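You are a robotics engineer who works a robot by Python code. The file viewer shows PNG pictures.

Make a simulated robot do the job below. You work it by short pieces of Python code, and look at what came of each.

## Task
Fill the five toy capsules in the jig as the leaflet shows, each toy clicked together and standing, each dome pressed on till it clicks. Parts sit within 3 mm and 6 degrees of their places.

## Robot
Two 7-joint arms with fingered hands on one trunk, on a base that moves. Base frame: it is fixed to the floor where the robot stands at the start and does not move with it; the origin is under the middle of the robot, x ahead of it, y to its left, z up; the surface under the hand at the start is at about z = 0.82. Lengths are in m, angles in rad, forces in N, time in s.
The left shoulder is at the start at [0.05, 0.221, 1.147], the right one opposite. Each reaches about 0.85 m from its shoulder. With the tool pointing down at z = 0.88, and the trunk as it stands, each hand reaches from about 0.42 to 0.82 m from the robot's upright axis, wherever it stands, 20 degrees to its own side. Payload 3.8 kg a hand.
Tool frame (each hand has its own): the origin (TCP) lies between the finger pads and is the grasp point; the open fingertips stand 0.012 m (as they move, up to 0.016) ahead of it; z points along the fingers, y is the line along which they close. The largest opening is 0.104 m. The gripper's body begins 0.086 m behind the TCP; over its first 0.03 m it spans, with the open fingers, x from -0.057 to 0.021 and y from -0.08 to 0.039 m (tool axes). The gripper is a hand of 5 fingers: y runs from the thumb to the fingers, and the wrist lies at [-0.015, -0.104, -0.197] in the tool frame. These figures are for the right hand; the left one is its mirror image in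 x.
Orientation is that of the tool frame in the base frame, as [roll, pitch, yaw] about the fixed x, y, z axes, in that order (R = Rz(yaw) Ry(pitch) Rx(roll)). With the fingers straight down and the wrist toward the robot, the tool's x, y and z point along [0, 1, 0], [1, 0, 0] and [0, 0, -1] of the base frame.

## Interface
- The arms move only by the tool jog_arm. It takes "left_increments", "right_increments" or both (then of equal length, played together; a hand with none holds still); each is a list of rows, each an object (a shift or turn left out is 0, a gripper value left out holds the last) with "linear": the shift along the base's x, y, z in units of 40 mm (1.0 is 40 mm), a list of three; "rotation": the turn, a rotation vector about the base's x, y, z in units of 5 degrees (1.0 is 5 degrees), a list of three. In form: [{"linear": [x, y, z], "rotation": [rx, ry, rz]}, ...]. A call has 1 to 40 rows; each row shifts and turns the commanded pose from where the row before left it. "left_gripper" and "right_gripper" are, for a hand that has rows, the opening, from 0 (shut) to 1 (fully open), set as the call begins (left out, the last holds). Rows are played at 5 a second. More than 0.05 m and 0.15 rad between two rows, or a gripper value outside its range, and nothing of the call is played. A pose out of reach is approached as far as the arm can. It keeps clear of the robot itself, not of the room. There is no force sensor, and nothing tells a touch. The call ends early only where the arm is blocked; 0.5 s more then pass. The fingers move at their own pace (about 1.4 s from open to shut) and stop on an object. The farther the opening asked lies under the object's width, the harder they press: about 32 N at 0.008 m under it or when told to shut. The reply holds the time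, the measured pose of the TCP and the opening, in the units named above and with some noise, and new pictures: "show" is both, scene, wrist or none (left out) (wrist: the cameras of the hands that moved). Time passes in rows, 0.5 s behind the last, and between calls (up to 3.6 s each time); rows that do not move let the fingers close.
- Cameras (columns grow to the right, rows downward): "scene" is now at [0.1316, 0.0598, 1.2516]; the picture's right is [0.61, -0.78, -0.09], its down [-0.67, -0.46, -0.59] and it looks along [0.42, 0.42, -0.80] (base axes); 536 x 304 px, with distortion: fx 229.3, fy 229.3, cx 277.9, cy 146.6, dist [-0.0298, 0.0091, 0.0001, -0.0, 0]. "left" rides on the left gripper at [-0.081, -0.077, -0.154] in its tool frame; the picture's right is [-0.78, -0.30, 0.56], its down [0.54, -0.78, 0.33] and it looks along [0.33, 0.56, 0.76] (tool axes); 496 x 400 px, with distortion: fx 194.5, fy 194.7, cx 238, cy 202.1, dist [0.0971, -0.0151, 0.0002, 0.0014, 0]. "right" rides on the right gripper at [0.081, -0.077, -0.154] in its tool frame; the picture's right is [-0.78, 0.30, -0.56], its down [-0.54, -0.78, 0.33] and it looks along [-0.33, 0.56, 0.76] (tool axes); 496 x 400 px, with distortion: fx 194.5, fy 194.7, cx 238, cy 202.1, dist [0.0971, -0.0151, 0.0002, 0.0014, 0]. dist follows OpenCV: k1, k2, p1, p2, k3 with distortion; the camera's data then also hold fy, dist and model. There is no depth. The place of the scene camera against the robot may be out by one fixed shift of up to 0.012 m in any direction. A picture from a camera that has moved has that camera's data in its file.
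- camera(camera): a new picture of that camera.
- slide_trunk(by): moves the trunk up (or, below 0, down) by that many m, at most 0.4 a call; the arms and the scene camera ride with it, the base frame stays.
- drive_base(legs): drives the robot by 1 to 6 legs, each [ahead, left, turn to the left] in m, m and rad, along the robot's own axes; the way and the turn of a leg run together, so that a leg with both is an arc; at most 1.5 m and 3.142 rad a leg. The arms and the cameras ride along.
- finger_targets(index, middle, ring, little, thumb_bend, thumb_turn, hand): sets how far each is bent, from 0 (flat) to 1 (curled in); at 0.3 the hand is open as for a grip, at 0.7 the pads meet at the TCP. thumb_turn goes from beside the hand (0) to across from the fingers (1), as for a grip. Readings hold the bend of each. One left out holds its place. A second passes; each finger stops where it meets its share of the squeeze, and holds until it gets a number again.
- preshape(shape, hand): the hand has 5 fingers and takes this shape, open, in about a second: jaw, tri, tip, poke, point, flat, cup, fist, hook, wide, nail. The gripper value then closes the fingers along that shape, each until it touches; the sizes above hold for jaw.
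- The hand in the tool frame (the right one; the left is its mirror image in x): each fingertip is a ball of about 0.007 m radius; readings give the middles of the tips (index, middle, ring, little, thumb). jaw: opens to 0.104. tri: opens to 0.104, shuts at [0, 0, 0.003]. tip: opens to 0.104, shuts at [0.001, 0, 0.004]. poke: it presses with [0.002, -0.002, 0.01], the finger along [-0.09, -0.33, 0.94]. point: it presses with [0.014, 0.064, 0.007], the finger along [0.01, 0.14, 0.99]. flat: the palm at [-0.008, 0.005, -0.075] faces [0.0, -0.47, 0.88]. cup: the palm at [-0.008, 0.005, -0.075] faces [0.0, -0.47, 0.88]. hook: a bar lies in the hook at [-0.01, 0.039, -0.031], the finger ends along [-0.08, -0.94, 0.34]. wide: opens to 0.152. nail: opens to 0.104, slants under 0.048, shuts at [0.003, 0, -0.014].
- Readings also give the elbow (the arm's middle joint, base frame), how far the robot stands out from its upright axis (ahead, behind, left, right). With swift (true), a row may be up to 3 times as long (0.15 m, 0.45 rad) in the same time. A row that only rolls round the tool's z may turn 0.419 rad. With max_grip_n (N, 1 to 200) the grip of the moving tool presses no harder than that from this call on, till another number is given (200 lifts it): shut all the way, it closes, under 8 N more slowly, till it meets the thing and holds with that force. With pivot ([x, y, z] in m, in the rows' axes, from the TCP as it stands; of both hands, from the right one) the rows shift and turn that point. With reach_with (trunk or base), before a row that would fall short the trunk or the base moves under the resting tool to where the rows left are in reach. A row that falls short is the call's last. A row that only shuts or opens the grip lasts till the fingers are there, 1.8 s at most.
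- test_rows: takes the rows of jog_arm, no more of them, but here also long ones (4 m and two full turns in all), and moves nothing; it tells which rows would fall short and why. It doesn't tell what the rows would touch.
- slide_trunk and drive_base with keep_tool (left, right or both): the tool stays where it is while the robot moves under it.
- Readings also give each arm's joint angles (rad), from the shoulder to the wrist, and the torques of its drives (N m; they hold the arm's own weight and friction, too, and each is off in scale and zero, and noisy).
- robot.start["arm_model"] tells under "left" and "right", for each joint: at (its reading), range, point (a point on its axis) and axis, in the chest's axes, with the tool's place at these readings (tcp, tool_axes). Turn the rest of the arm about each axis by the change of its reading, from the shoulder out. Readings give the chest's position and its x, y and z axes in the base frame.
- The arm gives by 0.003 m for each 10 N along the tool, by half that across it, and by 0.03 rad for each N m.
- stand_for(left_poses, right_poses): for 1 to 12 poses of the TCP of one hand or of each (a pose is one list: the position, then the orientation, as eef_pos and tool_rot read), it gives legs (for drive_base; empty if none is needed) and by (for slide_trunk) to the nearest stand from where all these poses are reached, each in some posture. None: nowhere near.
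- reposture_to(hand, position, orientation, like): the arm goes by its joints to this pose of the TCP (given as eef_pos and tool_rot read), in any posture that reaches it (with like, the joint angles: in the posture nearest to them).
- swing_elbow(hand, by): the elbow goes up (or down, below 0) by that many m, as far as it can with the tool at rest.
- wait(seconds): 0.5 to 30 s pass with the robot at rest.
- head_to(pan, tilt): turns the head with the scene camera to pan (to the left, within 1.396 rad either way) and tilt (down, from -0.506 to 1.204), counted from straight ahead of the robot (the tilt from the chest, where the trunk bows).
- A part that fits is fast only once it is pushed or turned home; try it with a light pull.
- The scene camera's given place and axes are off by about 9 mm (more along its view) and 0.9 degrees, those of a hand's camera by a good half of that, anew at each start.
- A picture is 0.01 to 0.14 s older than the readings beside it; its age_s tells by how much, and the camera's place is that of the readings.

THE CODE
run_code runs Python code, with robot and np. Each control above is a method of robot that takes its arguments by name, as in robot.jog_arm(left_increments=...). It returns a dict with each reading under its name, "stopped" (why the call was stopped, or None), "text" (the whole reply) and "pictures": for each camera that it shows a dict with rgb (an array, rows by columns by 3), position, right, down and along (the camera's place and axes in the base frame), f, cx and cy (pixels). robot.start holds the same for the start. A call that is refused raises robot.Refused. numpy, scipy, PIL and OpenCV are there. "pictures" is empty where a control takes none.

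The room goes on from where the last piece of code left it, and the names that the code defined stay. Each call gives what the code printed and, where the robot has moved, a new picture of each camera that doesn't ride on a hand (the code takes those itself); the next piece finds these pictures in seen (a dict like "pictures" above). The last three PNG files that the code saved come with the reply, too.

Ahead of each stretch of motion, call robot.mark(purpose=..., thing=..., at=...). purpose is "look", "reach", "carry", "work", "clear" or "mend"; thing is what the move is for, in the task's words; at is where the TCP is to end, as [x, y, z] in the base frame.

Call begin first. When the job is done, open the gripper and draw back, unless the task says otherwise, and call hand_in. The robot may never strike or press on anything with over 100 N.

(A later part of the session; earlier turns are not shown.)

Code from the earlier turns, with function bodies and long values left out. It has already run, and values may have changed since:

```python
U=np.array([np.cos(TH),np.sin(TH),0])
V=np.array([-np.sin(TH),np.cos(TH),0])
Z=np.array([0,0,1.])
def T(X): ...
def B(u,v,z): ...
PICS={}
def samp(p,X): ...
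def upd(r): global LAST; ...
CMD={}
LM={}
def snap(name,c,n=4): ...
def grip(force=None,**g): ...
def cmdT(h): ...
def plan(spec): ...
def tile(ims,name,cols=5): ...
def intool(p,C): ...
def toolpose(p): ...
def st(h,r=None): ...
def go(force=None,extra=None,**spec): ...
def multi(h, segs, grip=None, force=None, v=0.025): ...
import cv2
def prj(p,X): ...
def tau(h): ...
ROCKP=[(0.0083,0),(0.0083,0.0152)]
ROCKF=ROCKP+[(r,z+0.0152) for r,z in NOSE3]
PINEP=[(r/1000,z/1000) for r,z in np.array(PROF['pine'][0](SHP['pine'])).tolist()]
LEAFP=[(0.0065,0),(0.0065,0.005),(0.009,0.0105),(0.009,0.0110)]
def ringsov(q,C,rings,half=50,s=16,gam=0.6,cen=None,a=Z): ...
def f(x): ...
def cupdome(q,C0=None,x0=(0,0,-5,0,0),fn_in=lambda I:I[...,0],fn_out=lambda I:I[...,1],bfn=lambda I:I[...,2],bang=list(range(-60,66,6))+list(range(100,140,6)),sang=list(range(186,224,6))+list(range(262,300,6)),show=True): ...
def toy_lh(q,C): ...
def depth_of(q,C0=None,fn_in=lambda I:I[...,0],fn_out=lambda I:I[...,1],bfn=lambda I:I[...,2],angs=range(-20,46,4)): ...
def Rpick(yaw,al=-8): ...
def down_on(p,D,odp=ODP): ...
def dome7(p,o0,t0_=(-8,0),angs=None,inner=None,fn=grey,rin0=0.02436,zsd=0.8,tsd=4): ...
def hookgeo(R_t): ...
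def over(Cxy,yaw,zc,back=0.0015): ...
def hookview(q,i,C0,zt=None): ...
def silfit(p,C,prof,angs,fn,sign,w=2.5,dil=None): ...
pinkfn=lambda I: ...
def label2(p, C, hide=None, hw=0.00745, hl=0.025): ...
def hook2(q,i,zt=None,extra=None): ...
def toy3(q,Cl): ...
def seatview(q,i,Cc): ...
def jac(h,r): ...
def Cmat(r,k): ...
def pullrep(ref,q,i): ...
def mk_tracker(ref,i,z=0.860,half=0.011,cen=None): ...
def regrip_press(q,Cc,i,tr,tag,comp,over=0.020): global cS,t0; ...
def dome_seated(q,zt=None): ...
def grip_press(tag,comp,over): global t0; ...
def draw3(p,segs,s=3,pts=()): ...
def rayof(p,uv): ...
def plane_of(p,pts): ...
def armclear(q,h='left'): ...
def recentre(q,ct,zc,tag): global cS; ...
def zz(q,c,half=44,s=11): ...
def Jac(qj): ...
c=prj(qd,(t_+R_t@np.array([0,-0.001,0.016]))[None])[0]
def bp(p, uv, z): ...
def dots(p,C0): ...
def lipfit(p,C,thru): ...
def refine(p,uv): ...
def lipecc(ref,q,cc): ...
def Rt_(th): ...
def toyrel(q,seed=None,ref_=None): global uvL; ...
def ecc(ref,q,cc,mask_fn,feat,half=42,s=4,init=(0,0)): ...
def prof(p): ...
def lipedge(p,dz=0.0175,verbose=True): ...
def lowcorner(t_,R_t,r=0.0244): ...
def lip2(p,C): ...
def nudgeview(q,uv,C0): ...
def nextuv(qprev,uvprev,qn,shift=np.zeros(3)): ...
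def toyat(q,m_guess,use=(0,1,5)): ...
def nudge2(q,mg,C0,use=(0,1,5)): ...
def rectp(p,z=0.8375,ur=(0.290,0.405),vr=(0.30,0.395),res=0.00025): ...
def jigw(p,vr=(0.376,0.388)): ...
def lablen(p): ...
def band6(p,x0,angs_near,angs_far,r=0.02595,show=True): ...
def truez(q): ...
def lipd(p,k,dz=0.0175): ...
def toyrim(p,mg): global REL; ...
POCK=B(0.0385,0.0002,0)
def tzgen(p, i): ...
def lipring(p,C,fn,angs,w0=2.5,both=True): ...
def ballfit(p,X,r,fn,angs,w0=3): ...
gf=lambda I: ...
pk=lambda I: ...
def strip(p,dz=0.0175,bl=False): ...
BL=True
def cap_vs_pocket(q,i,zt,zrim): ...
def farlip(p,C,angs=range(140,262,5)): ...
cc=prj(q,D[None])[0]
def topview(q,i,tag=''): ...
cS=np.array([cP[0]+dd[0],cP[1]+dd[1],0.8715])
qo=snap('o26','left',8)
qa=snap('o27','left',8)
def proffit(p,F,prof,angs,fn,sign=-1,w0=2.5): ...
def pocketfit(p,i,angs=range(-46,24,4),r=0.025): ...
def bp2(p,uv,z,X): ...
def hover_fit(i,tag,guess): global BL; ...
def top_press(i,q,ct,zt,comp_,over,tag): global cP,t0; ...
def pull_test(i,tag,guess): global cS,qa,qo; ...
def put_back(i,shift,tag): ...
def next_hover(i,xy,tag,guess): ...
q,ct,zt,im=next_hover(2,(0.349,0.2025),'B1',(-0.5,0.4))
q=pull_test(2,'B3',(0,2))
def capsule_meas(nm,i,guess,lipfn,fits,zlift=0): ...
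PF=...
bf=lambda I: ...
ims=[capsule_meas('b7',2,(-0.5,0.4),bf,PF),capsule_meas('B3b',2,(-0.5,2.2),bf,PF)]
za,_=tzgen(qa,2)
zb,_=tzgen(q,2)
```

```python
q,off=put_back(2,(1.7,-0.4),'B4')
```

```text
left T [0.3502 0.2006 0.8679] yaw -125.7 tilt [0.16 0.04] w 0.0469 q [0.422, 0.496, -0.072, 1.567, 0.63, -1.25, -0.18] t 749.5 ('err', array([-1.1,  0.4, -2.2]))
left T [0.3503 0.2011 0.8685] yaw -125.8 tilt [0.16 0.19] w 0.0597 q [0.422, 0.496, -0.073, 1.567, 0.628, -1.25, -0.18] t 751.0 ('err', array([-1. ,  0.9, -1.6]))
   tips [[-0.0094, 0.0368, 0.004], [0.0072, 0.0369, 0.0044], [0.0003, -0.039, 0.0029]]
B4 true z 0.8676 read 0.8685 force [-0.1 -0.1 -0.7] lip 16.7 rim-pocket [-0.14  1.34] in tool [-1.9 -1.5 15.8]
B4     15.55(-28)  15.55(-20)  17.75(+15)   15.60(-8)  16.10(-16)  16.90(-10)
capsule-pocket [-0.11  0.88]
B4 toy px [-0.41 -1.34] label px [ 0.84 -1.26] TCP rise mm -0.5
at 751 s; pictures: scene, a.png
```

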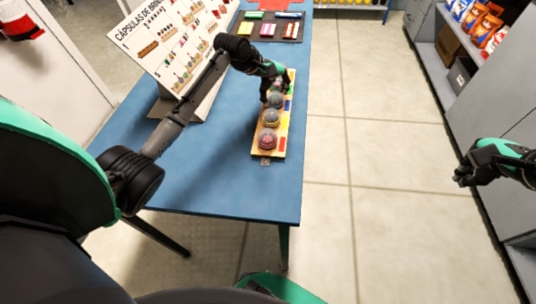

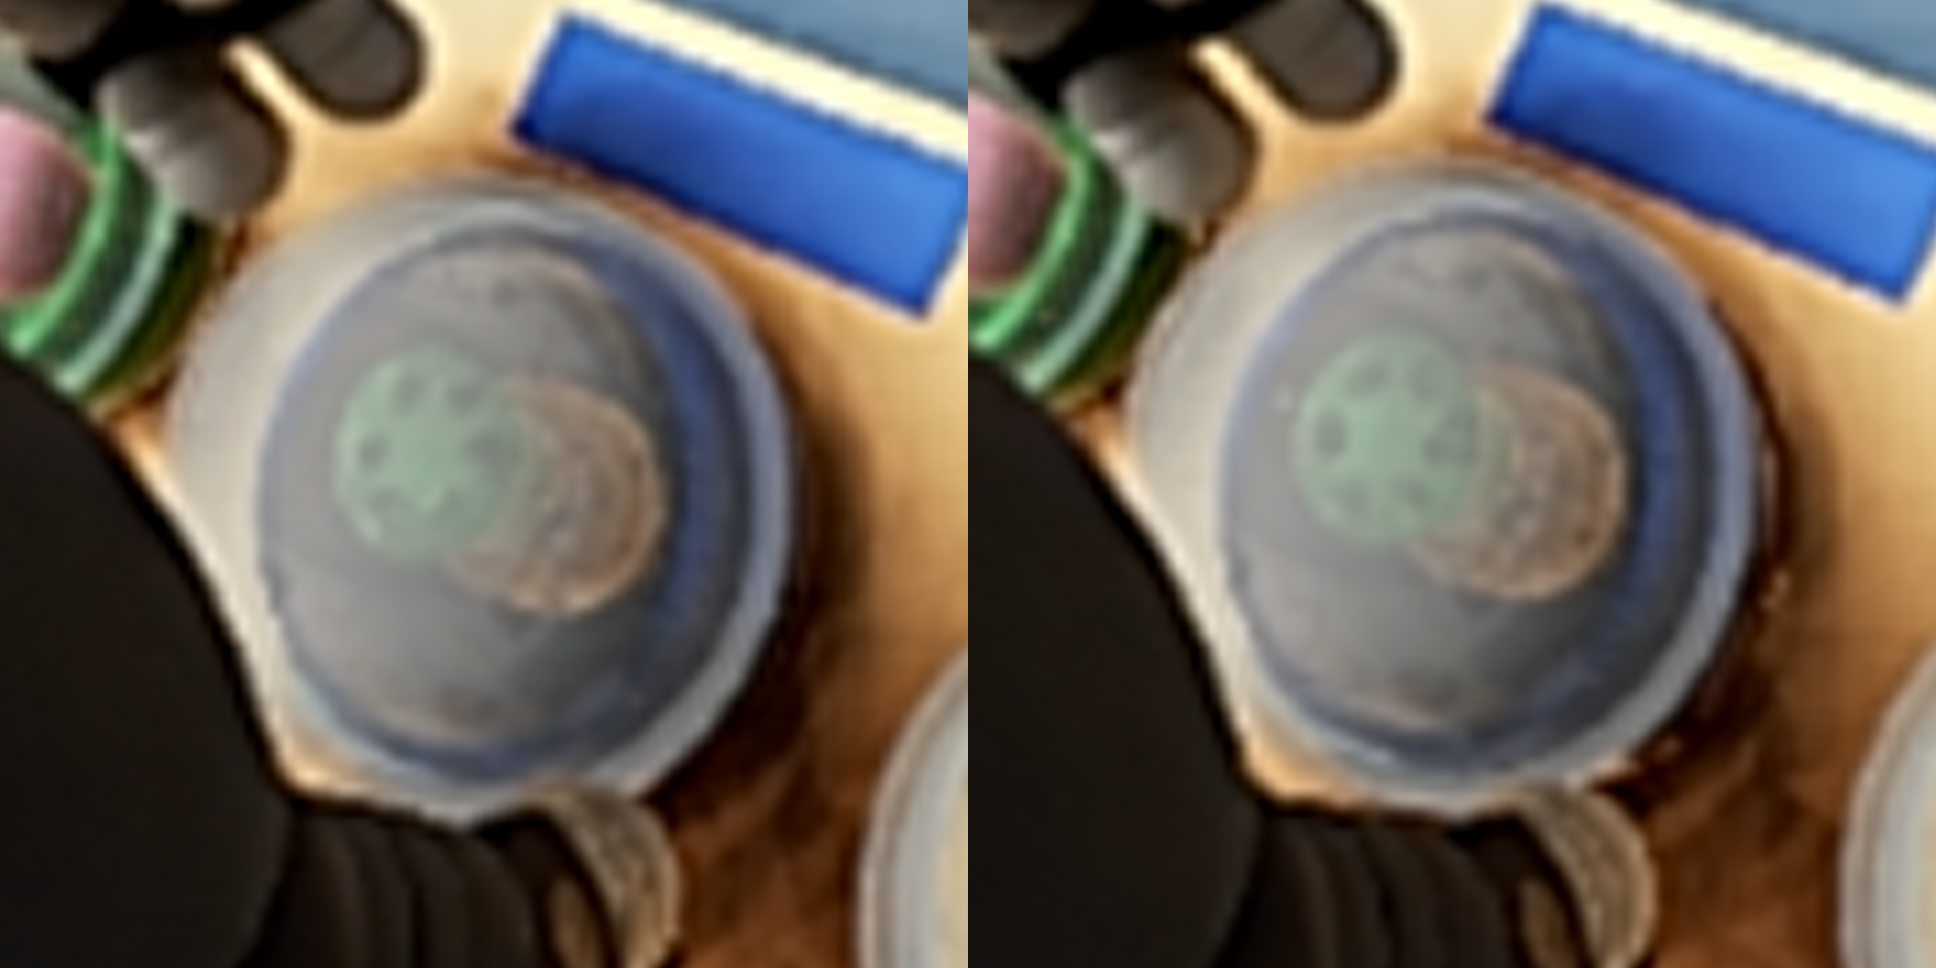

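```python
def direct_test(i,xy,z,tag):
    global cS,qa,qo,BL
    BL=False; c_=cmdT('left'); cS=np.array([xy[0],xy[1],z])
    robot.mark(purpose='work',thing='dome of the %s capsule: light pull to check the click'%['red','yellow','blue','green','orange'][i],at=[float(x) for x in B(*cS)])
    go(force=4,left=dict(wps=[(c_[0],c_[1],0.908),(xy[0],xy[1],0.908),tuple(cS)],v=0.02,blend=0.012,grip=0.60))
    qo=snap(tag+'b','left',8); topview(qo,i)
    zt,_=tzgen(qo,i); ct=intool(qo,lipd(qo,'rybgo'[i],zt-0.8518)[1])
    if np.linalg.norm(ct[:2]-[0,-0.002])>0.003: print('off centre',ct); tile([zz(qo,c)],'a.png',1); return qo
    grip(force=4,left=0)
    qa=snap(tag+'c','left',8); topview(qa,i)
    multi('left',[([tuple(cS+np.array([0,0,0.006]))],None,4)])
    q=snap(tag+'d','left',10); pullrep(qa,q,i); lipedge(q,0.018)
    tile([zz(qa,c),zz(q,c)],'a.png',2); return q
q=direct_test(1,(0.3485,0.2752),0.8703,'Y3')
```

```text
left T [0.3477 0.2765 0.8676] yaw -125.7 tilt [0.09 0.25] w 0.061 q [0.173, 0.518, -0.021, 1.894, 0.593, -1.297, -0.054] t 753.5 ('err', array([-0.8,  1.3, -2.7]))
Y3b true z 0.8679 read 0.8676 force [0.8 1.6 2.9] lip 16.7 rim-pocket [-1.06  1.12] in tool [-0.8 -1.5 16.1]
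Y3b    18.10(+24)  18.10(+19)  16.15(-18)   18.55(+5)  18.20(+13)   18.05(+8)
left T [0.3477 0.2767 0.8674] yaw -125.7 tilt [0.1  0.25] w 0.0482 q [0.173, 0.518, -0.021, 1.894, 0.593, -1.295, -0.054] t 754.7 ('err', array([-0.8,  1.5, -2.9]))
   tips [[-0.0084, 0.0313, 0.0043], [0.0088, 0.0319, 0.0037], [-0.0003, -0.0318, 0.0027]]
Y3c true z 0.8659 read 0.8674 force [0.1 0.7 1.8] lip 16.95 rim-pocket [-1.42  0.51] in tool [-1.  -1.3 14.1]
Y3c    18.25(+17)  16.35(-15)  16.50(-16)   19.40(+4)   18.60(+9)   18.30(+6)
left T [0.3481 0.2767 0.8745] yaw -125.7 tilt [0.22 0.2 ] w 0.0472 q [0.182, 0.522, -0.021, 1.901, 0.597, -1.311, -0.049] t 756.2 ('err', array([-0.4,  1.5, -1.8]))
Y3d toy px [0.11 0.18] label px [2.51 1.66] TCP rise mm 7.1
Y3d    15.95(-22)  16.00(-20)  16.10(-20)   19.10(+5)  18.45(+10)   18.15(+7)
at 756 s; pictures: scene, a.png
```

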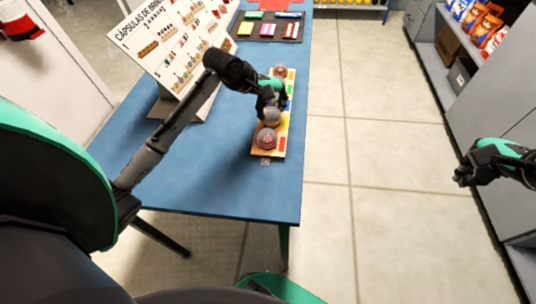

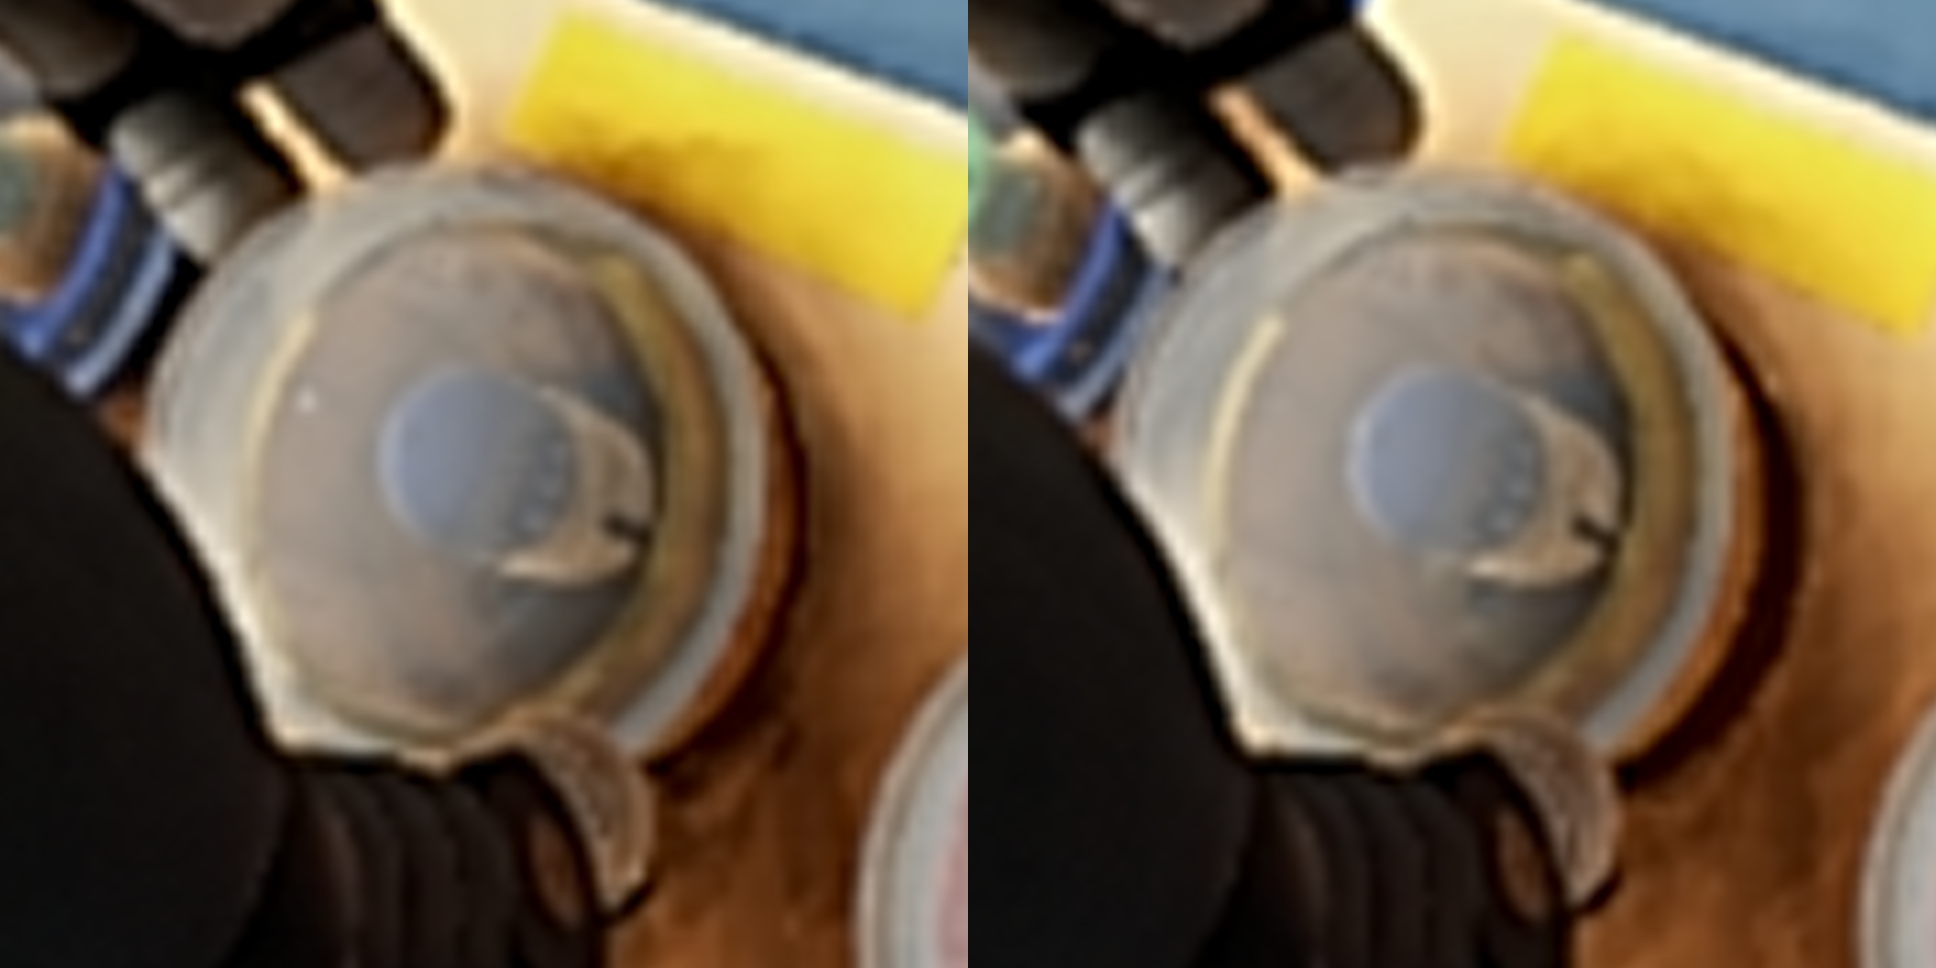

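```python
RF=[('nose',ROCKF,range(100,290,8),lambda I:I[...,2]-I[...,0],-1,(0,0)),('body',ROCKP,list(range(-55,10,7))+list(range(50,95,7)),lambda I:I[...,0]-I[...,2],-1,(0,0))]
yf=lambda I:I[...,1]-I[...,2]
ims=[capsule_meas('y5a',1,(0.4,-0.3),yf,RF),capsule_meas('Y3b',1,(-0.8,0.6),yf,RF)]
tile(ims,'a.png',2)
za,_=tzgen(qa,1); zb,_=tzgen(q,1); print(cap_vs_pocket(qa,1,za,0.8508),cap_vs_pocket(q,1,zb,0.8508+0.006))
ims=[]
for nm in ('b4','b7','B3b','B4','Y3b'):
    p_=PICS[nm]; L1=label2(p_,LM['l1'])[0]; C=L1+POCK; g=np.arange(-0.024,0.024,0.000125); us,vs=np.meshgrid(g,g,indexing='xy')
    I=samp(p_,np.r_[C[:2],0.8365]+us[...,None]*U+vs[...,None]*V)[0]; im=(255*(np.clip(I,0,255)/255)**0.7).astype(np.uint8).copy(); cv2.putText(im,nm,(4,16),0,0.6,(255,255,255),2); ims.append(im)
tile(ims,'b.png',5)
```

```text
y5a cup-pocket [0.6 0.4] 0.15 -0.45 | nose [-1.22 -1.98] 0.26 -0.03 | body [-0.93 -3.37] 0.25 0.47
Y3b cup-pocket [-0.7  0.8] 0.18 -0.38 | nose [-1.37 -1.92] 0.25 0.03 | body [-0.89 -4.26] 0.24 0.70
[-1.4   0.03] [-1.75  0.3 ]
at 756 s; pictures: a.png, b.png
```

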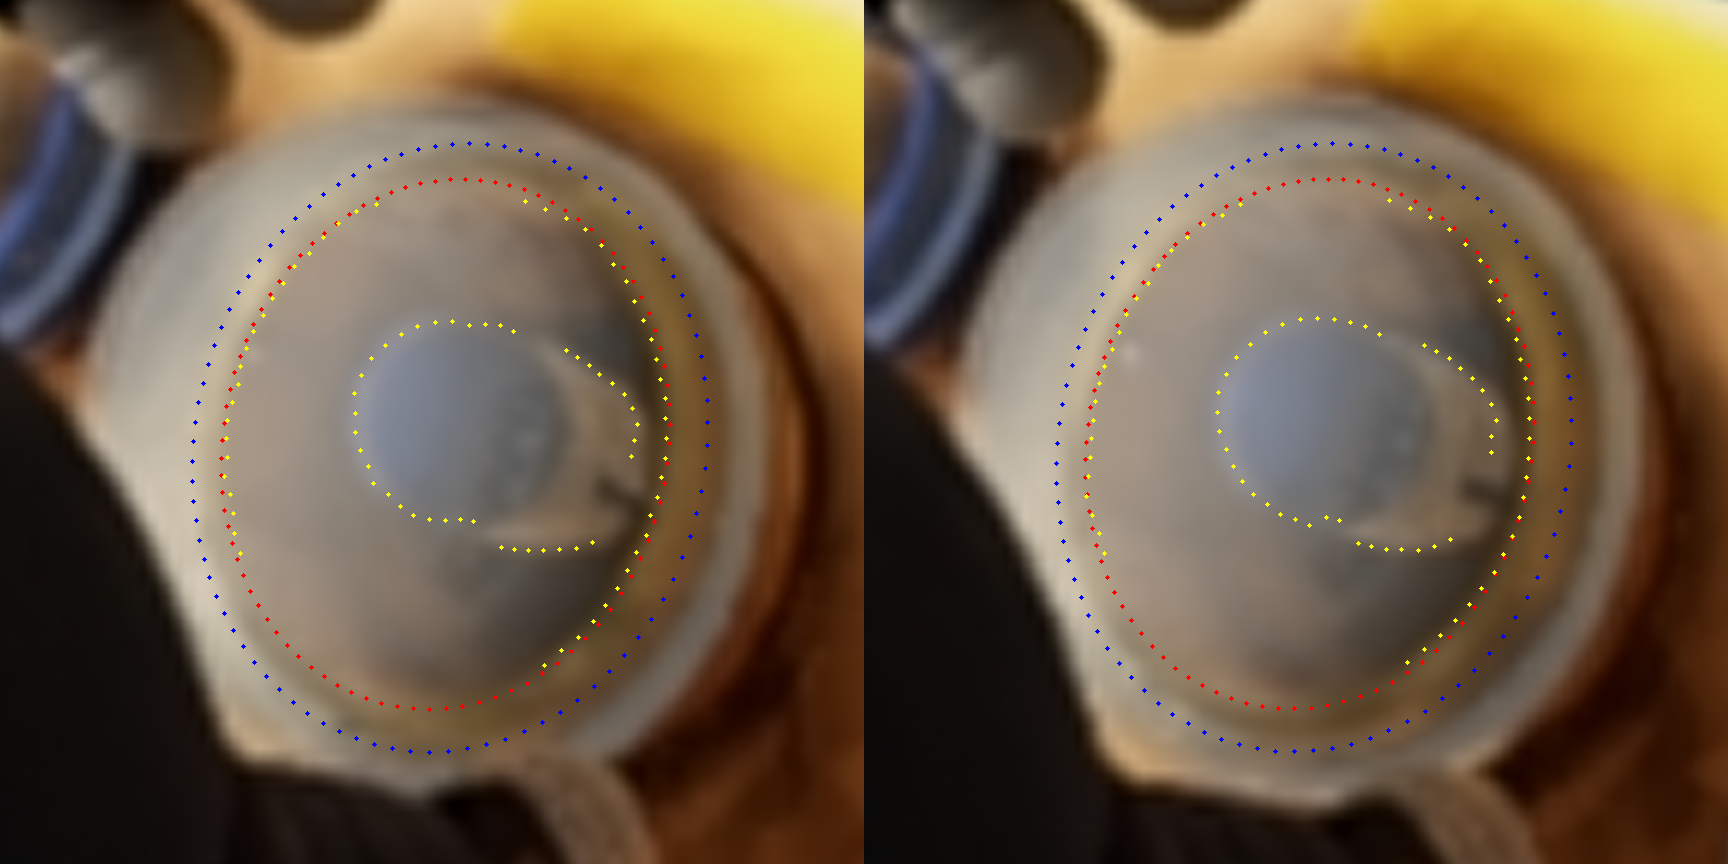

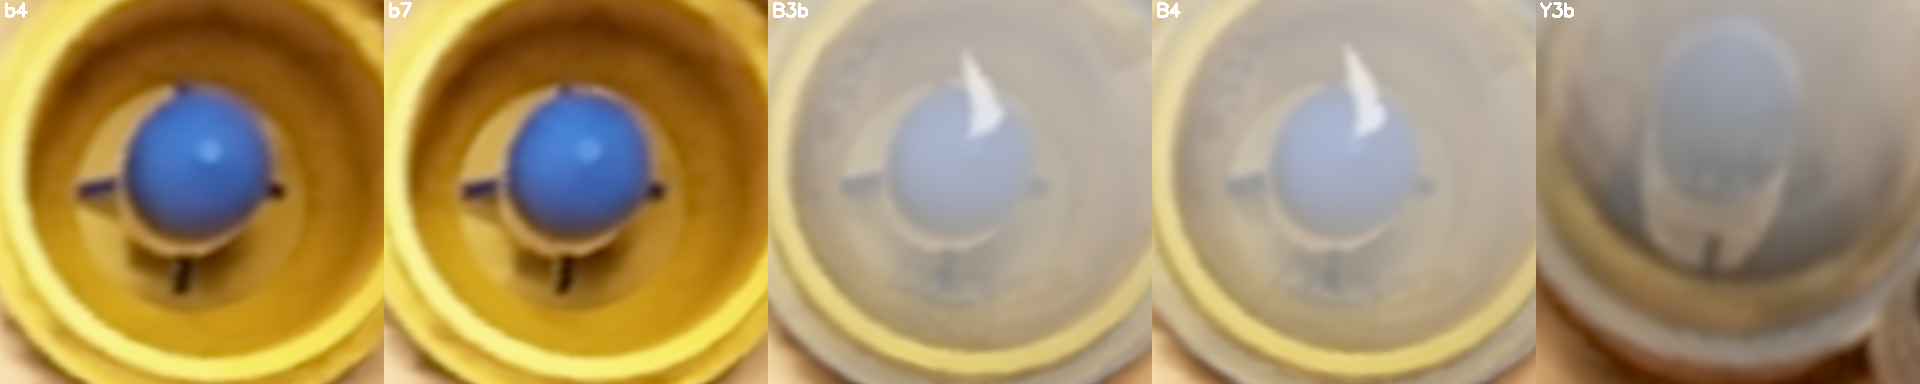

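```python
q,off=put_back(1,(2.2,0.3),'Y4')
print(q,off)
```

```text
left T [0.3495 0.2771 0.869 ] yaw -125.8 tilt [0.09 0.13] w 0.0472 q [0.168, 0.522, -0.017, 1.894, 0.597, -1.295, -0.056] t 757.3 ('err', array([-1.2,  1.6, -0.9]))
left T [0.3496 0.277  0.869 ] yaw -125.8 tilt [0.09 0.12] w 0.0605 q [0.169, 0.522, -0.017, 1.892, 0.599, -1.295, -0.058] t 759.0 ('err', array([-1.1,  1.5, -0.9]))
   tips [[-0.0089, 0.0372, 0.0038], [0.009, 0.0373, 0.0039], [0.0003, -0.0386, 0.0027]]
Y4 true z 0.8664 read 0.8690 force [-0.   0.9  1.4] lip 16.8 rim-pocket [0.47 0.59] in tool [-1.1 -1.2 14.6]
Y4     18.10(+24)  18.10(+19)  16.35(-19)   18.80(+5)  18.30(+12)   18.05(+8)
capsule-pocket [0.49 0.12]
Y4 toy px [-0.35 -0.42] label px [ 1.04 -1.59] TCP rise mm 1.5
{'position': array([0.1908, 0.4678, 1.0234]), 'right': array([-0.6464,  0.52  , -0.5584]), 'down': array([ 0.7476,  0.5779, -0.3273]), 'along': array([ 0.1525, -0.629 , -0.7623]), 'f': 194.5, 'cx': 238.0, 'cy': 202.1, 'fy': 194.7, 'dist': array([ 0.0971, -0.0151,  0.0002,  0.0014,  0.    ]), 'model': 'radial', 'age_s': 0.113, 'rgb': array([[[101.9,  86.7,  74.8],
        [102.7,  87.5,  75.4],
        [103.6,  88.3,  76.2],
        ...,
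        [131.8, 130.3, 122.6],
        [125.8, 124.6, 116.3],
        [114.3, 113. , 103.9]],

       [[108.3,  84.9,  73.8],
        [107. ,  86.4,  74.6],
        [105.4,  87.8,  75.6],
        ...,
        [129.7, 128.6, 121.3],
        [117.9, 116.6, 108.8],
        [ 94.7,  93.6,  85.4]],

       [[122.5,  75.9,  65.6],
        [118.2,  80.6,  69.5],
        [112.6,  85.2,  73.4],
        ...,
        [126.8, 125.7, 118.3],
        [106.8, 105.7,  98.8],
        [ 71.8,  70.9,  63.8]],

       ...,

       [[  0.8,   1.1,   0.9],
        [  1.3,   1.1,   1.3],
        [  1.1,   0.8,   0.8],
        ...,
        [ 96.1, 129.6, 157.2],
        [ 95.2, 129.1, 156.4],
        [ 95.3, 129.4, 156.2]],

       [[  0.6,   0.9,   0.8],
        [  0.9,   1.2,   1. ],
        [  1.2,   0.9,   0.9],
        ...,
        [ 96.7, 130.7, 158.1],
        [ 95.7, 129.7, 156.8],
        [ 95.7, 129.5, 156.9]],

       [[  0.8,   1. ,   1. ],
        [  1. ,   0.9,   1. ],
        [  1. ,   0.9,   0.8],
        ...,
        [ 96.8, 130.9, 158.4],
        [ 96.4, 130.6, 157.9],
        [ 95.6, 129.8, 157.4]]], shape=(400, 496, 3)), 'cam': 'left', 'name': 'Y4', 'p0': array([0.188 , 0.4712, 1.0232]), 'R0': array([[-0.6531,  0.741 ,  0.1561],
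       [ 0.5125,  0.5843, -0.6293],
       [-0.5575, -0.331 , -0.7614]]), 'r': {'stopped': None, 'time_s': 759.0, 'left_eef_pos': [0.2443, 0.3727, 0.8677], 'left_tool_rot': [-3.141, -0.002, -0.301], 'left_grip_width': 0.0605, 'left_shape': 'tri', 'left_bend': [0.47, 0.47, 0.95, 0.97, 0.47, 1.0], 'left_fingertips': [[-0.0089, 0.0372, 0.0038], [0.009, 0.0373, 0.0039], [0.0254, -0.0075, -0.0548], [0.0378, -0.0069, -0.063], [0.0003, -0.0386, 0.0027]], 'left_joint angles': [0.169, 0.522, -0.017, 1.892, 0.599, -1.295, -0.058], 'left_joint torques': [8.55, 5.43, 4.58, 4.59, -0.03, 0.59, -0.03], 'left_elbow': [0.3513, 0.7792, 0.9705], 'right_eef_pos': [-0.2044, 0.4214, 0.9203], 'right_tool_rot': [3.139, 0.004, 0.165], 'right_grip_width': 0.0, 'right_shape': 'tri', 'right_bend': [0.7, 0.71, 1.0, 1.0, 0.7, 1.0], 'right_fingertips': [[0.0077, 0.003, 0.0035], [-0.0086, 0.0023, 0.0045], [-0.0247, -0.0058, -0.0613], [-0.0372, -0.0067, -0.0673], [0.0, -0.0065, 0.0035]], 'right_joint angles': [1.054, 1.073, -1.248, 2.117, -2.409, 1.103, -2.229], 'right_joint torques': [10.01, 4.36, 6.32, 3.29, -0.66, -0.36, 0.02], 'right_elbow': [-0.4827, 0.7381, 1.1394], "left joints allow a turn about the tool's z of": [3.142, -3.665], 'trunk travel left (down, up)': [-0.295, 0.162], 'robot x, y, heading': [-0.0141, 0.8845, -1.632], 'stands out': [0.566, 0.382, 0.435, 0.535], 'chest position': [-0.0109, 0.8905, 1.2226], 'chest axes': [[-0.0553, -0.996, -0.0705], [0.9985, -0.0554, 0.0], [-0.0039, -0.0704, 0.9975]], 'head pan, tilt': [0.497, 0.85]}, 'stand': 7} [0.49 0.12]
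at 759 s; pictures: scene, a.png
```

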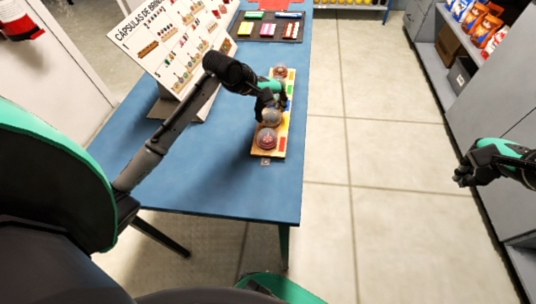

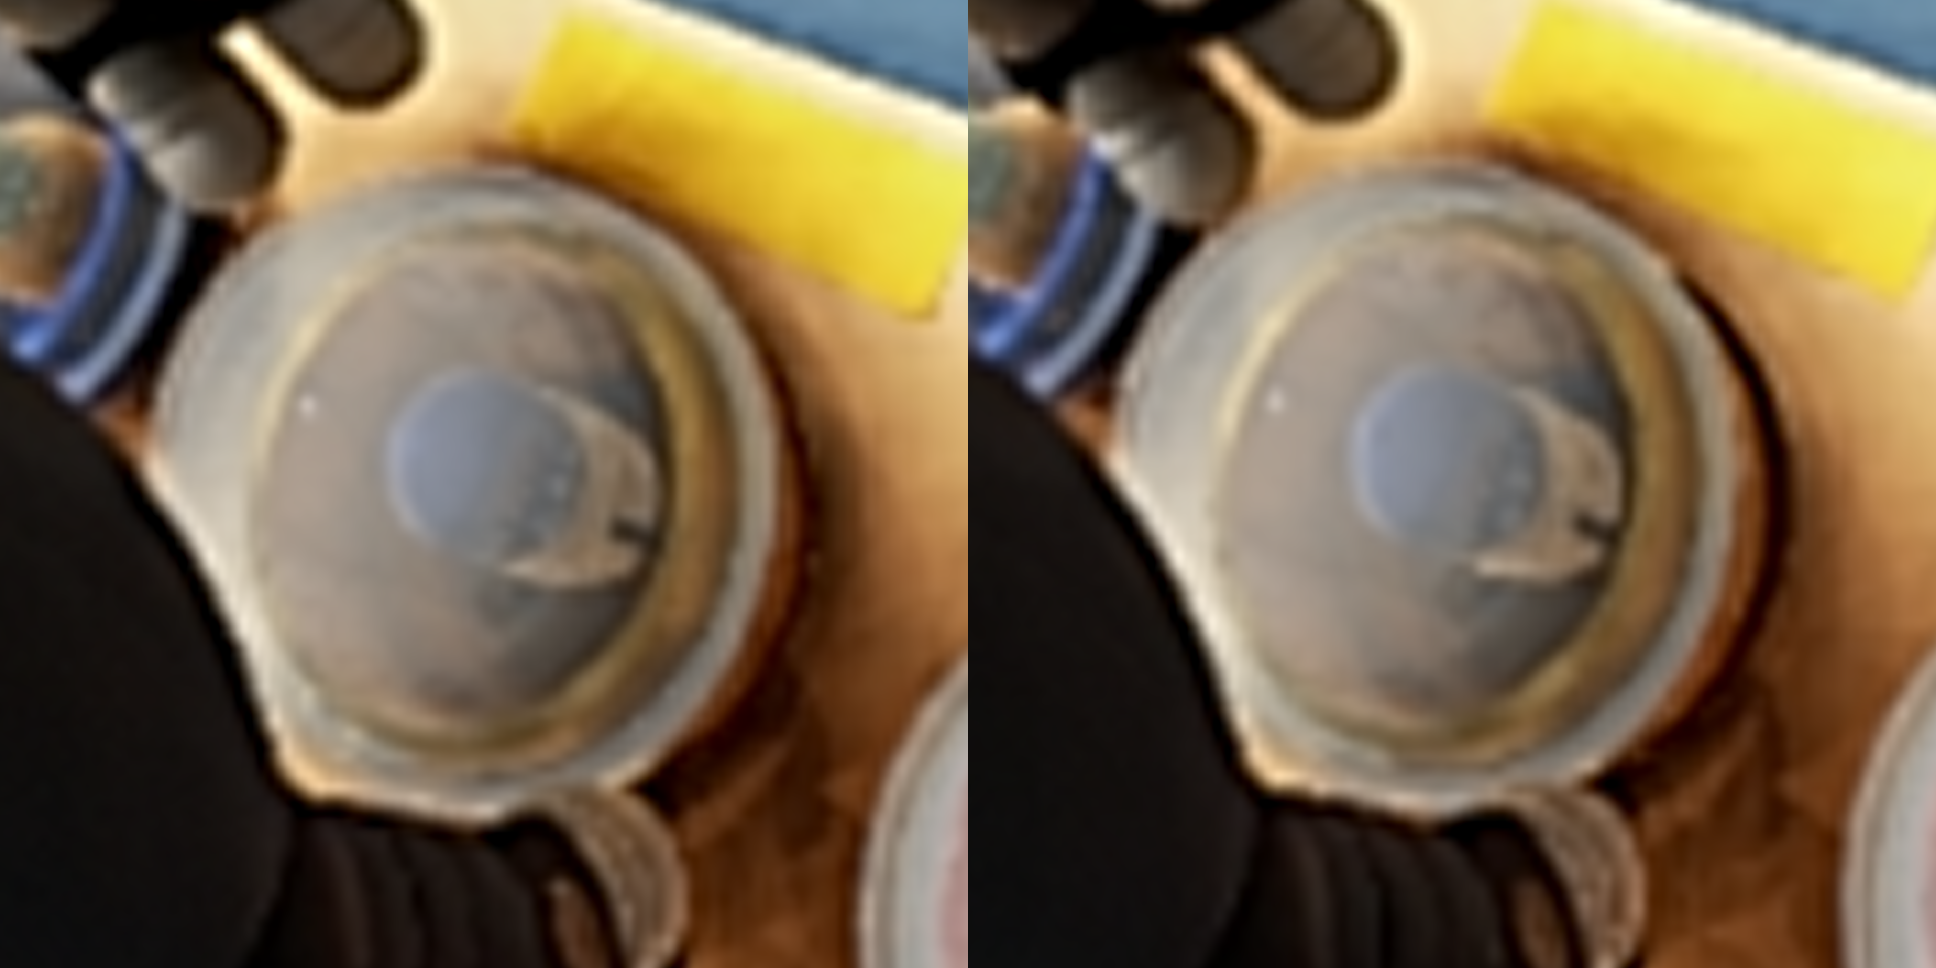

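```python
print(cmdT('left'))
```

```text
[0.3507 0.2755 0.8699]
at 759 s; pictures: none, as the robot has not moved
```

```python
t0=tau('left')
q=direct_test(0,(0.3472,0.3492),0.8703,'R3')
```

```text
left T [0.3455 0.3499 0.8693] yaw -125.7 tilt [0.07 0.17] w 0.0621 q [-0.065, 0.52, 0.017, 2.164, 0.534, -1.312, 0.044] t 761.8 ('err', array([-1.7,  0.7, -1. ]))
R3b true z 0.8697 read 0.8693 force [1.1 0.8 3.6] lip 17.9 rim-pocket [-0.28  1.1 ] in tool [ 0.1 -3.  17.9]
R3b     17.55(-9)  17.60(-14)   17.55(-9)   17.85(+5)   20.50(-3)   17.95(-4)
left T [0.3455 0.3498 0.8693] yaw -125.7 tilt [0.09 0.16] w 0.0463 q [-0.065, 0.522, 0.017, 2.164, 0.534, -1.312, 0.044] t 763.2 ('err', array([-1.7,  0.6, -1. ]))
   tips [[-0.0087, 0.028, 0.0039], [0.0092, 0.0292, 0.0048], [0.0, -0.0343, 0.003]]
R3c true z 0.8684 read 0.8693 force [1.6 1.3 4.3] lip 18.1 rim-pocket [-0.92  0.27] in tool [-0.3 -2.7 16.6]
R3c    17.75(-10)  17.80(-14)  17.75(-10)   18.00(+4)   20.50(-3)   18.00(-4)
left T [0.3456 0.3495 0.875 ] yaw -125.7 tilt [0.15 0.13] w 0.0449 q [-0.056, 0.525, 0.021, 2.173, 0.541, -1.33, 0.049] t 764.2 ('err', array([-1.6,  0.3, -1.3]))
R3d toy px [-0.02  0.11] label px [2.37 1.54] TCP rise mm 5.7
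R3d    17.75(-12)  17.80(-15)  17.75(-10)   18.00(+4)   20.50(-3)   17.95(-5)
at 764 s; pictures: scene, a.png
```

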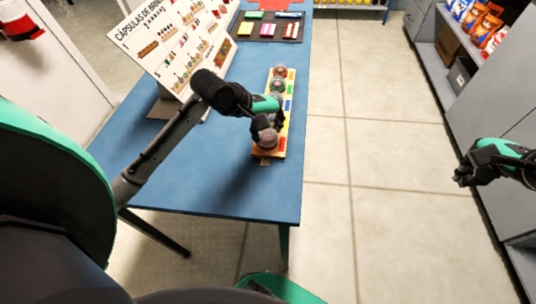

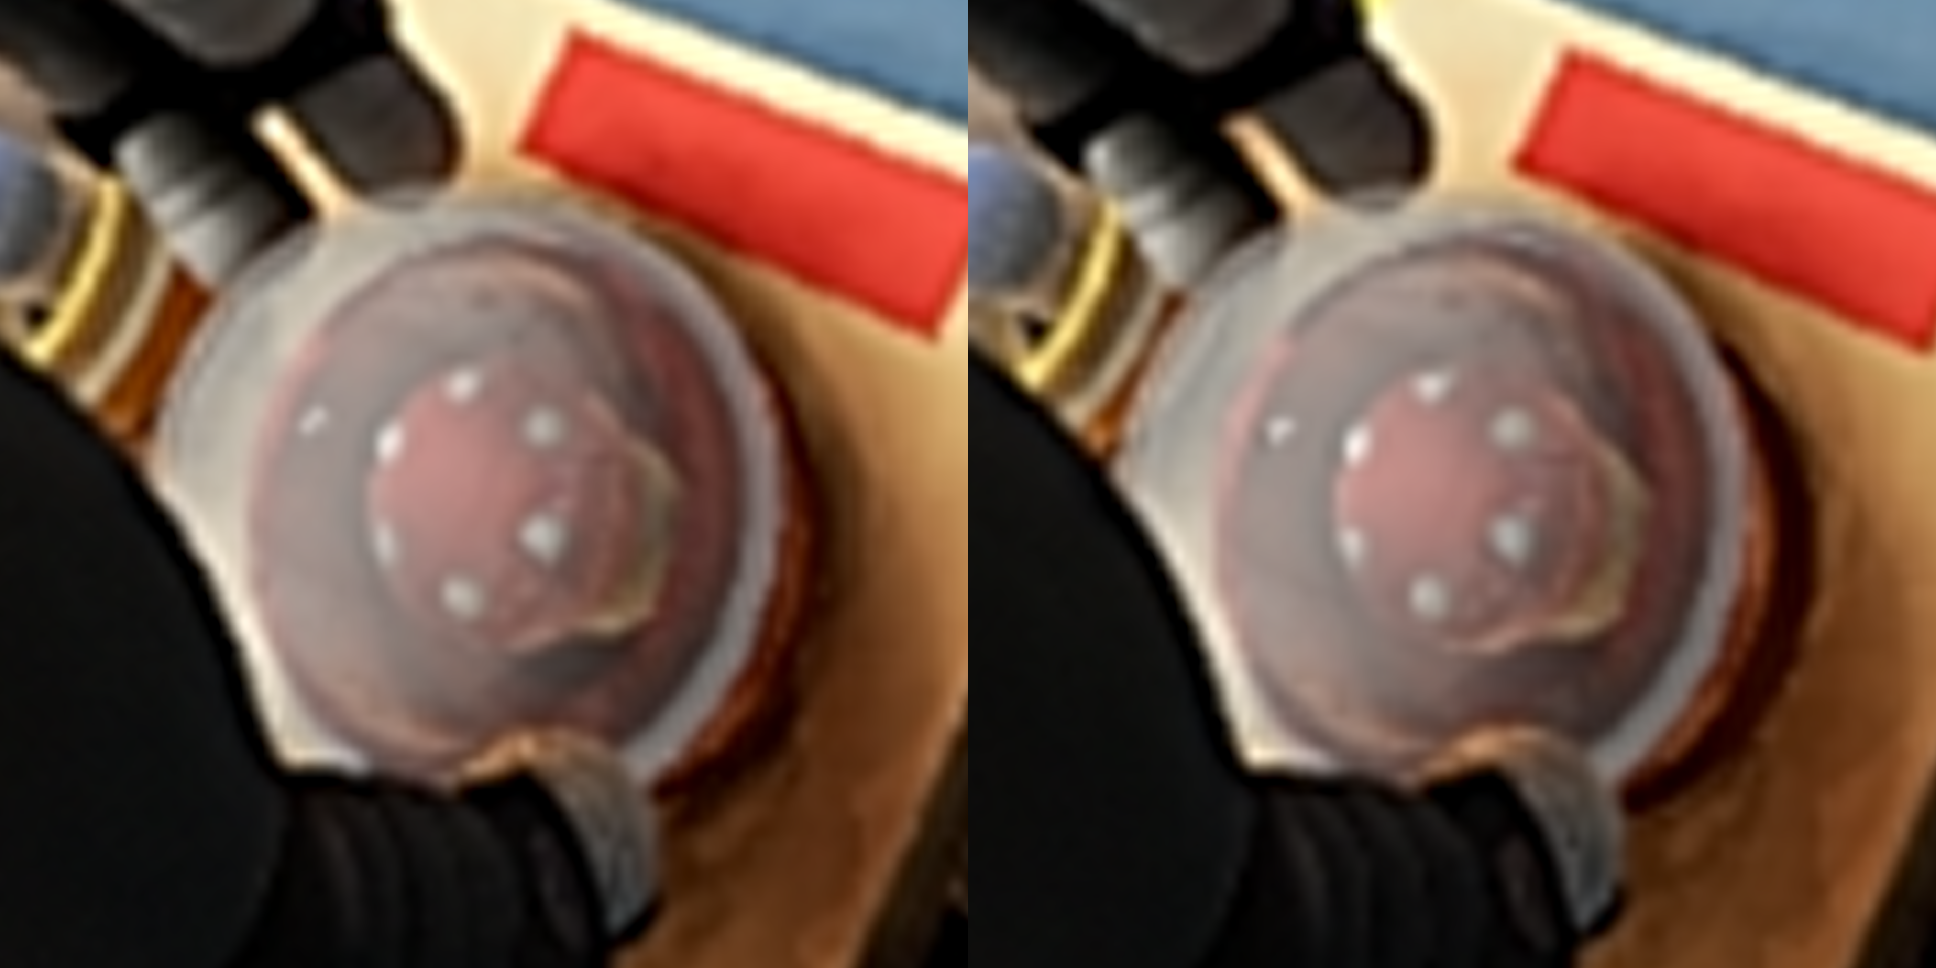

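```python
zt,_=tzgen(q,0); print(zt, cap_vs_pocket(q,0,zt,0.8508+0.0055))
zt,_=tzgen(qa,0); print(zt, cap_vs_pocket(qa,0,zt,0.8508))
zt,_=tzgen(qo,0); print(zt, cap_vs_pocket(qo,0,zt,0.8508))
```

```text
0.8746169485955313 [-0.85 -0.52]
0.8683951067193211 [-0.9  -0.19]
0.8696815786356773 [-0.25  0.63]
at 764 s; pictures: none, as the robot has not moved
```

```python
q,off=put_back(0,(0.8,0.0),'R4'); print(off)
```

```text
left T [0.3459 0.35   0.8692] yaw -125.7 tilt [0.07 0.22] w 0.0449 q [-0.065, 0.524, 0.021, 2.162, 0.539, -1.312, 0.042] t 765.3 ('err', array([-2.1,  0.8, -0.7]))
left T [0.3457 0.3498 0.8689] yaw -125.7 tilt [0.07 0.21] w 0.0605 q [-0.065, 0.524, 0.021, 2.161, 0.538, -1.312, 0.042] t 766.8 ('err', array([-2.3,  0.6, -1. ]))
   tips [[-0.0089, 0.0375, 0.0043], [0.0081, 0.0367, 0.0042], [-0.0001, -0.0377, 0.0021]]
R4 true z 0.8697 read 0.8689 force [0.6 0.4 2.6] lip 17.95 rim-pocket [ 0.23 -0.22] in tool [-0.1 -2.5 17.9]
R4      17.75(-8)  17.75(-13)   17.70(-9)   17.75(+5)   20.50(-3)   17.85(-4)
capsule-pocket [ 0.27 -0.68]
R4 toy px [-0.05 -0.43] label px [ 1.12 -0.51] TCP rise mm -0.4
[ 0.27 -0.68]
at 767 s; pictures: scene, a.png
```

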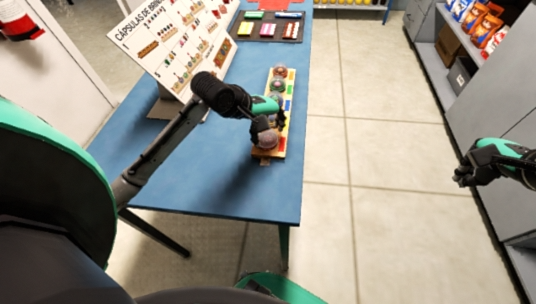

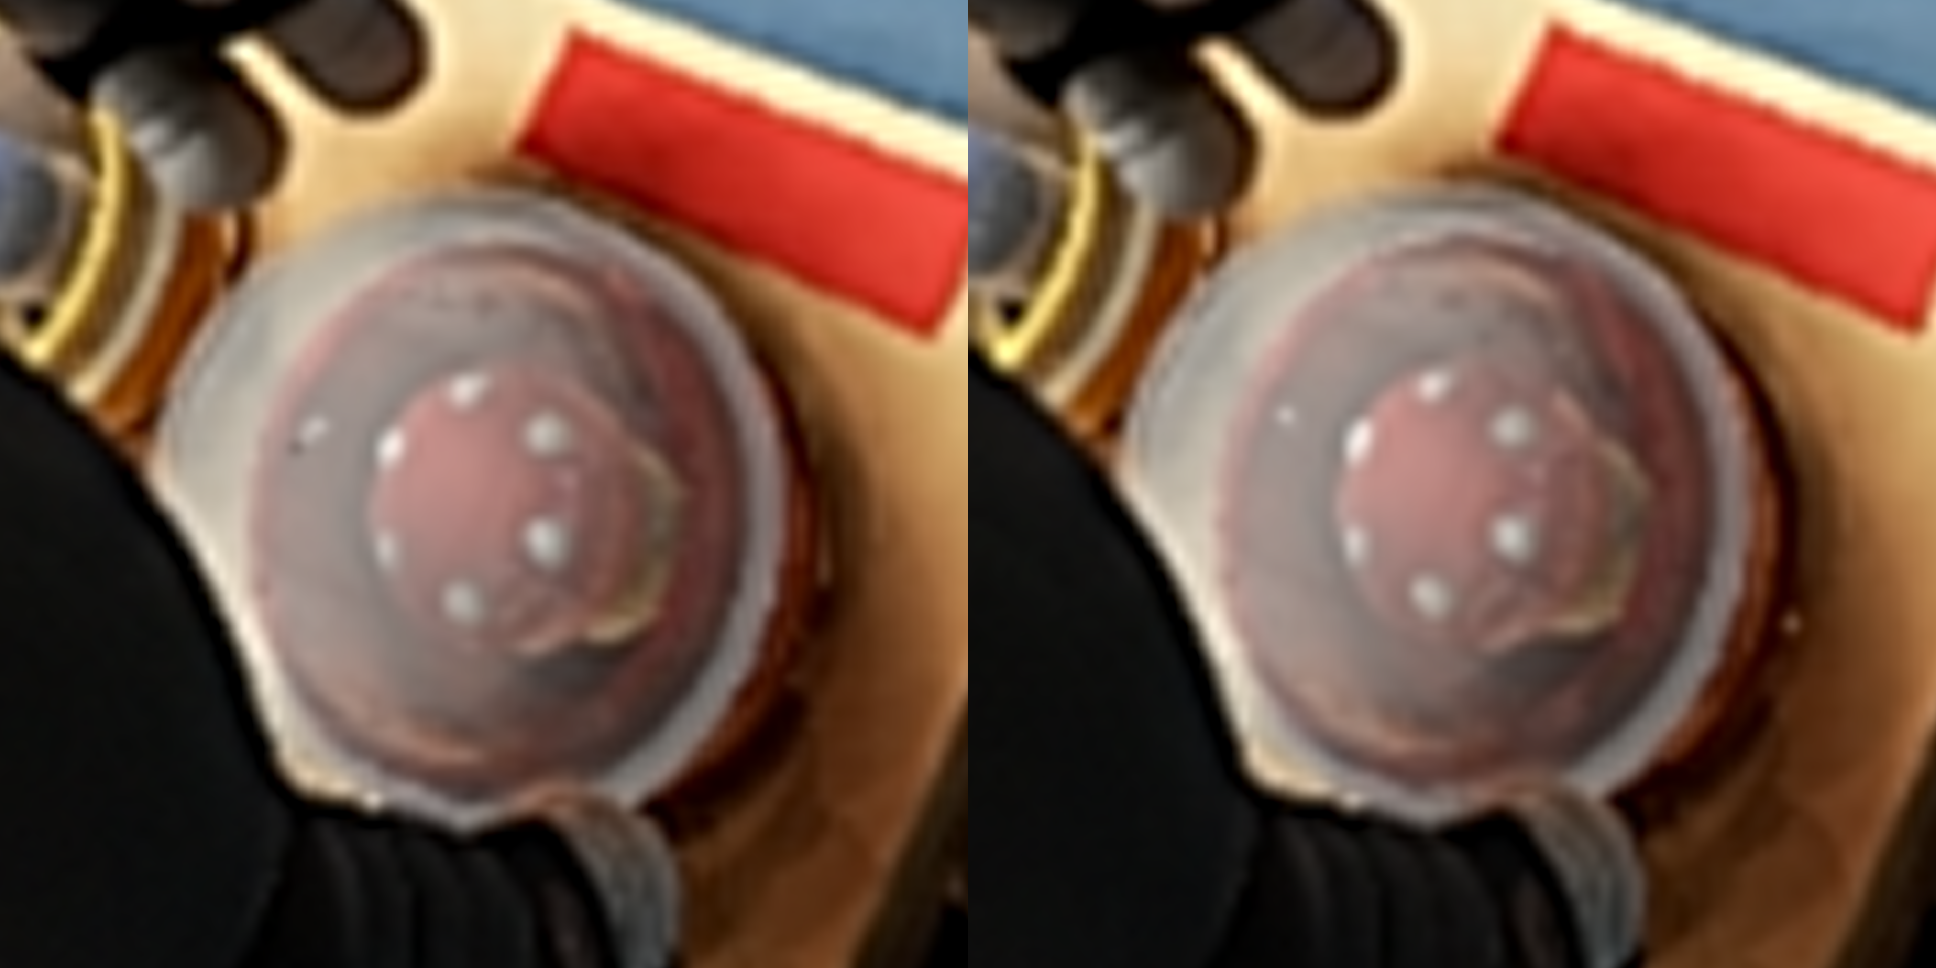

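```python
c_=cmdT('left')
end=(0.345,0.405,0.985)
robot.mark(purpose='clear',thing='the five filled capsules',at=[float(x) for x in B(*end)])
multi('left',[([(c_[0],c_[1],0.914)],None,3)])
pl=plan(dict(left=dict(wps=[(c_[0],c_[1]+0.005,0.94),end],yaw=-135,v=0.025,blend=0.015)))
rows=pl['left'][0]
kw=dict(left_increments=rows,right_increments=[{'linear':[0,0,0]} for _ in rows])
t=robot.test_rows(**kw)['text']; print(len(rows),t[:300])
if 'every row is in reach' in t:
    r=upd(robot.jog_arm(left_gripper=1.0,right_gripper=1.0,max_grip_n=200,**kw)); CMD['left']=(pl['left'][1],pl['left'][2]); st('left'); st('right')
    q=snap('END','left',10); s=snap('ENDs','scene',10)
    from PIL import Image
    Image.fromarray(np.clip(q['rgb'],0,255).astype(np.uint8)).resize((1488,1200),Image.BICUBIC).save('a.png')
    Image.fromarray(np.clip(s['rgb'],0,255).astype(np.uint8)).crop((200,0,360,190)).resize((1120,1330),Image.BICUBIC).save('b.png')
```

```text
left T [0.347  0.3494 0.9117] yaw -125.8 tilt [0.17 0.06] w 0.0605 q [0.002, 0.55, 0.047, 2.229, 0.586, -1.435, 0.08] t 767.8 ('err', array([-1. ,  0.2, -2.3]))
6 every row is in reach
left fingertips at the last pose, as now bent (base frame): [[0.172, 0.465, 0.979], [0.188, 0.457, 0.979], [0.223, 0.488, 1.038], [0.233, 0.484, 1.045], [0.215, 0.527, 0.98]]
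right fingertips at the last pose, as now bent (base frame): [[-0.196, 0.42, 0.917], [-0.212, 0.418, 0.
left T [0.3456 0.4064 0.9844] yaw -135.5 tilt [-0.03  0.02] w 0.0987 q [0.014, 0.595, 0.155, 2.452, 0.798, -1.642, 0.052] t 769.4 ('err', array([ 0.6,  1.4, -0.6]))
right T [-0.0587  0.4634  0.9182] yaw -99.2 tilt [-0.09 -0.11] w 0.1037 q [1.054, 1.073, -1.248, 2.117, -2.409, 1.103, -2.229] t 769.4
at 769 s; pictures: scene, a.png, b.png
```

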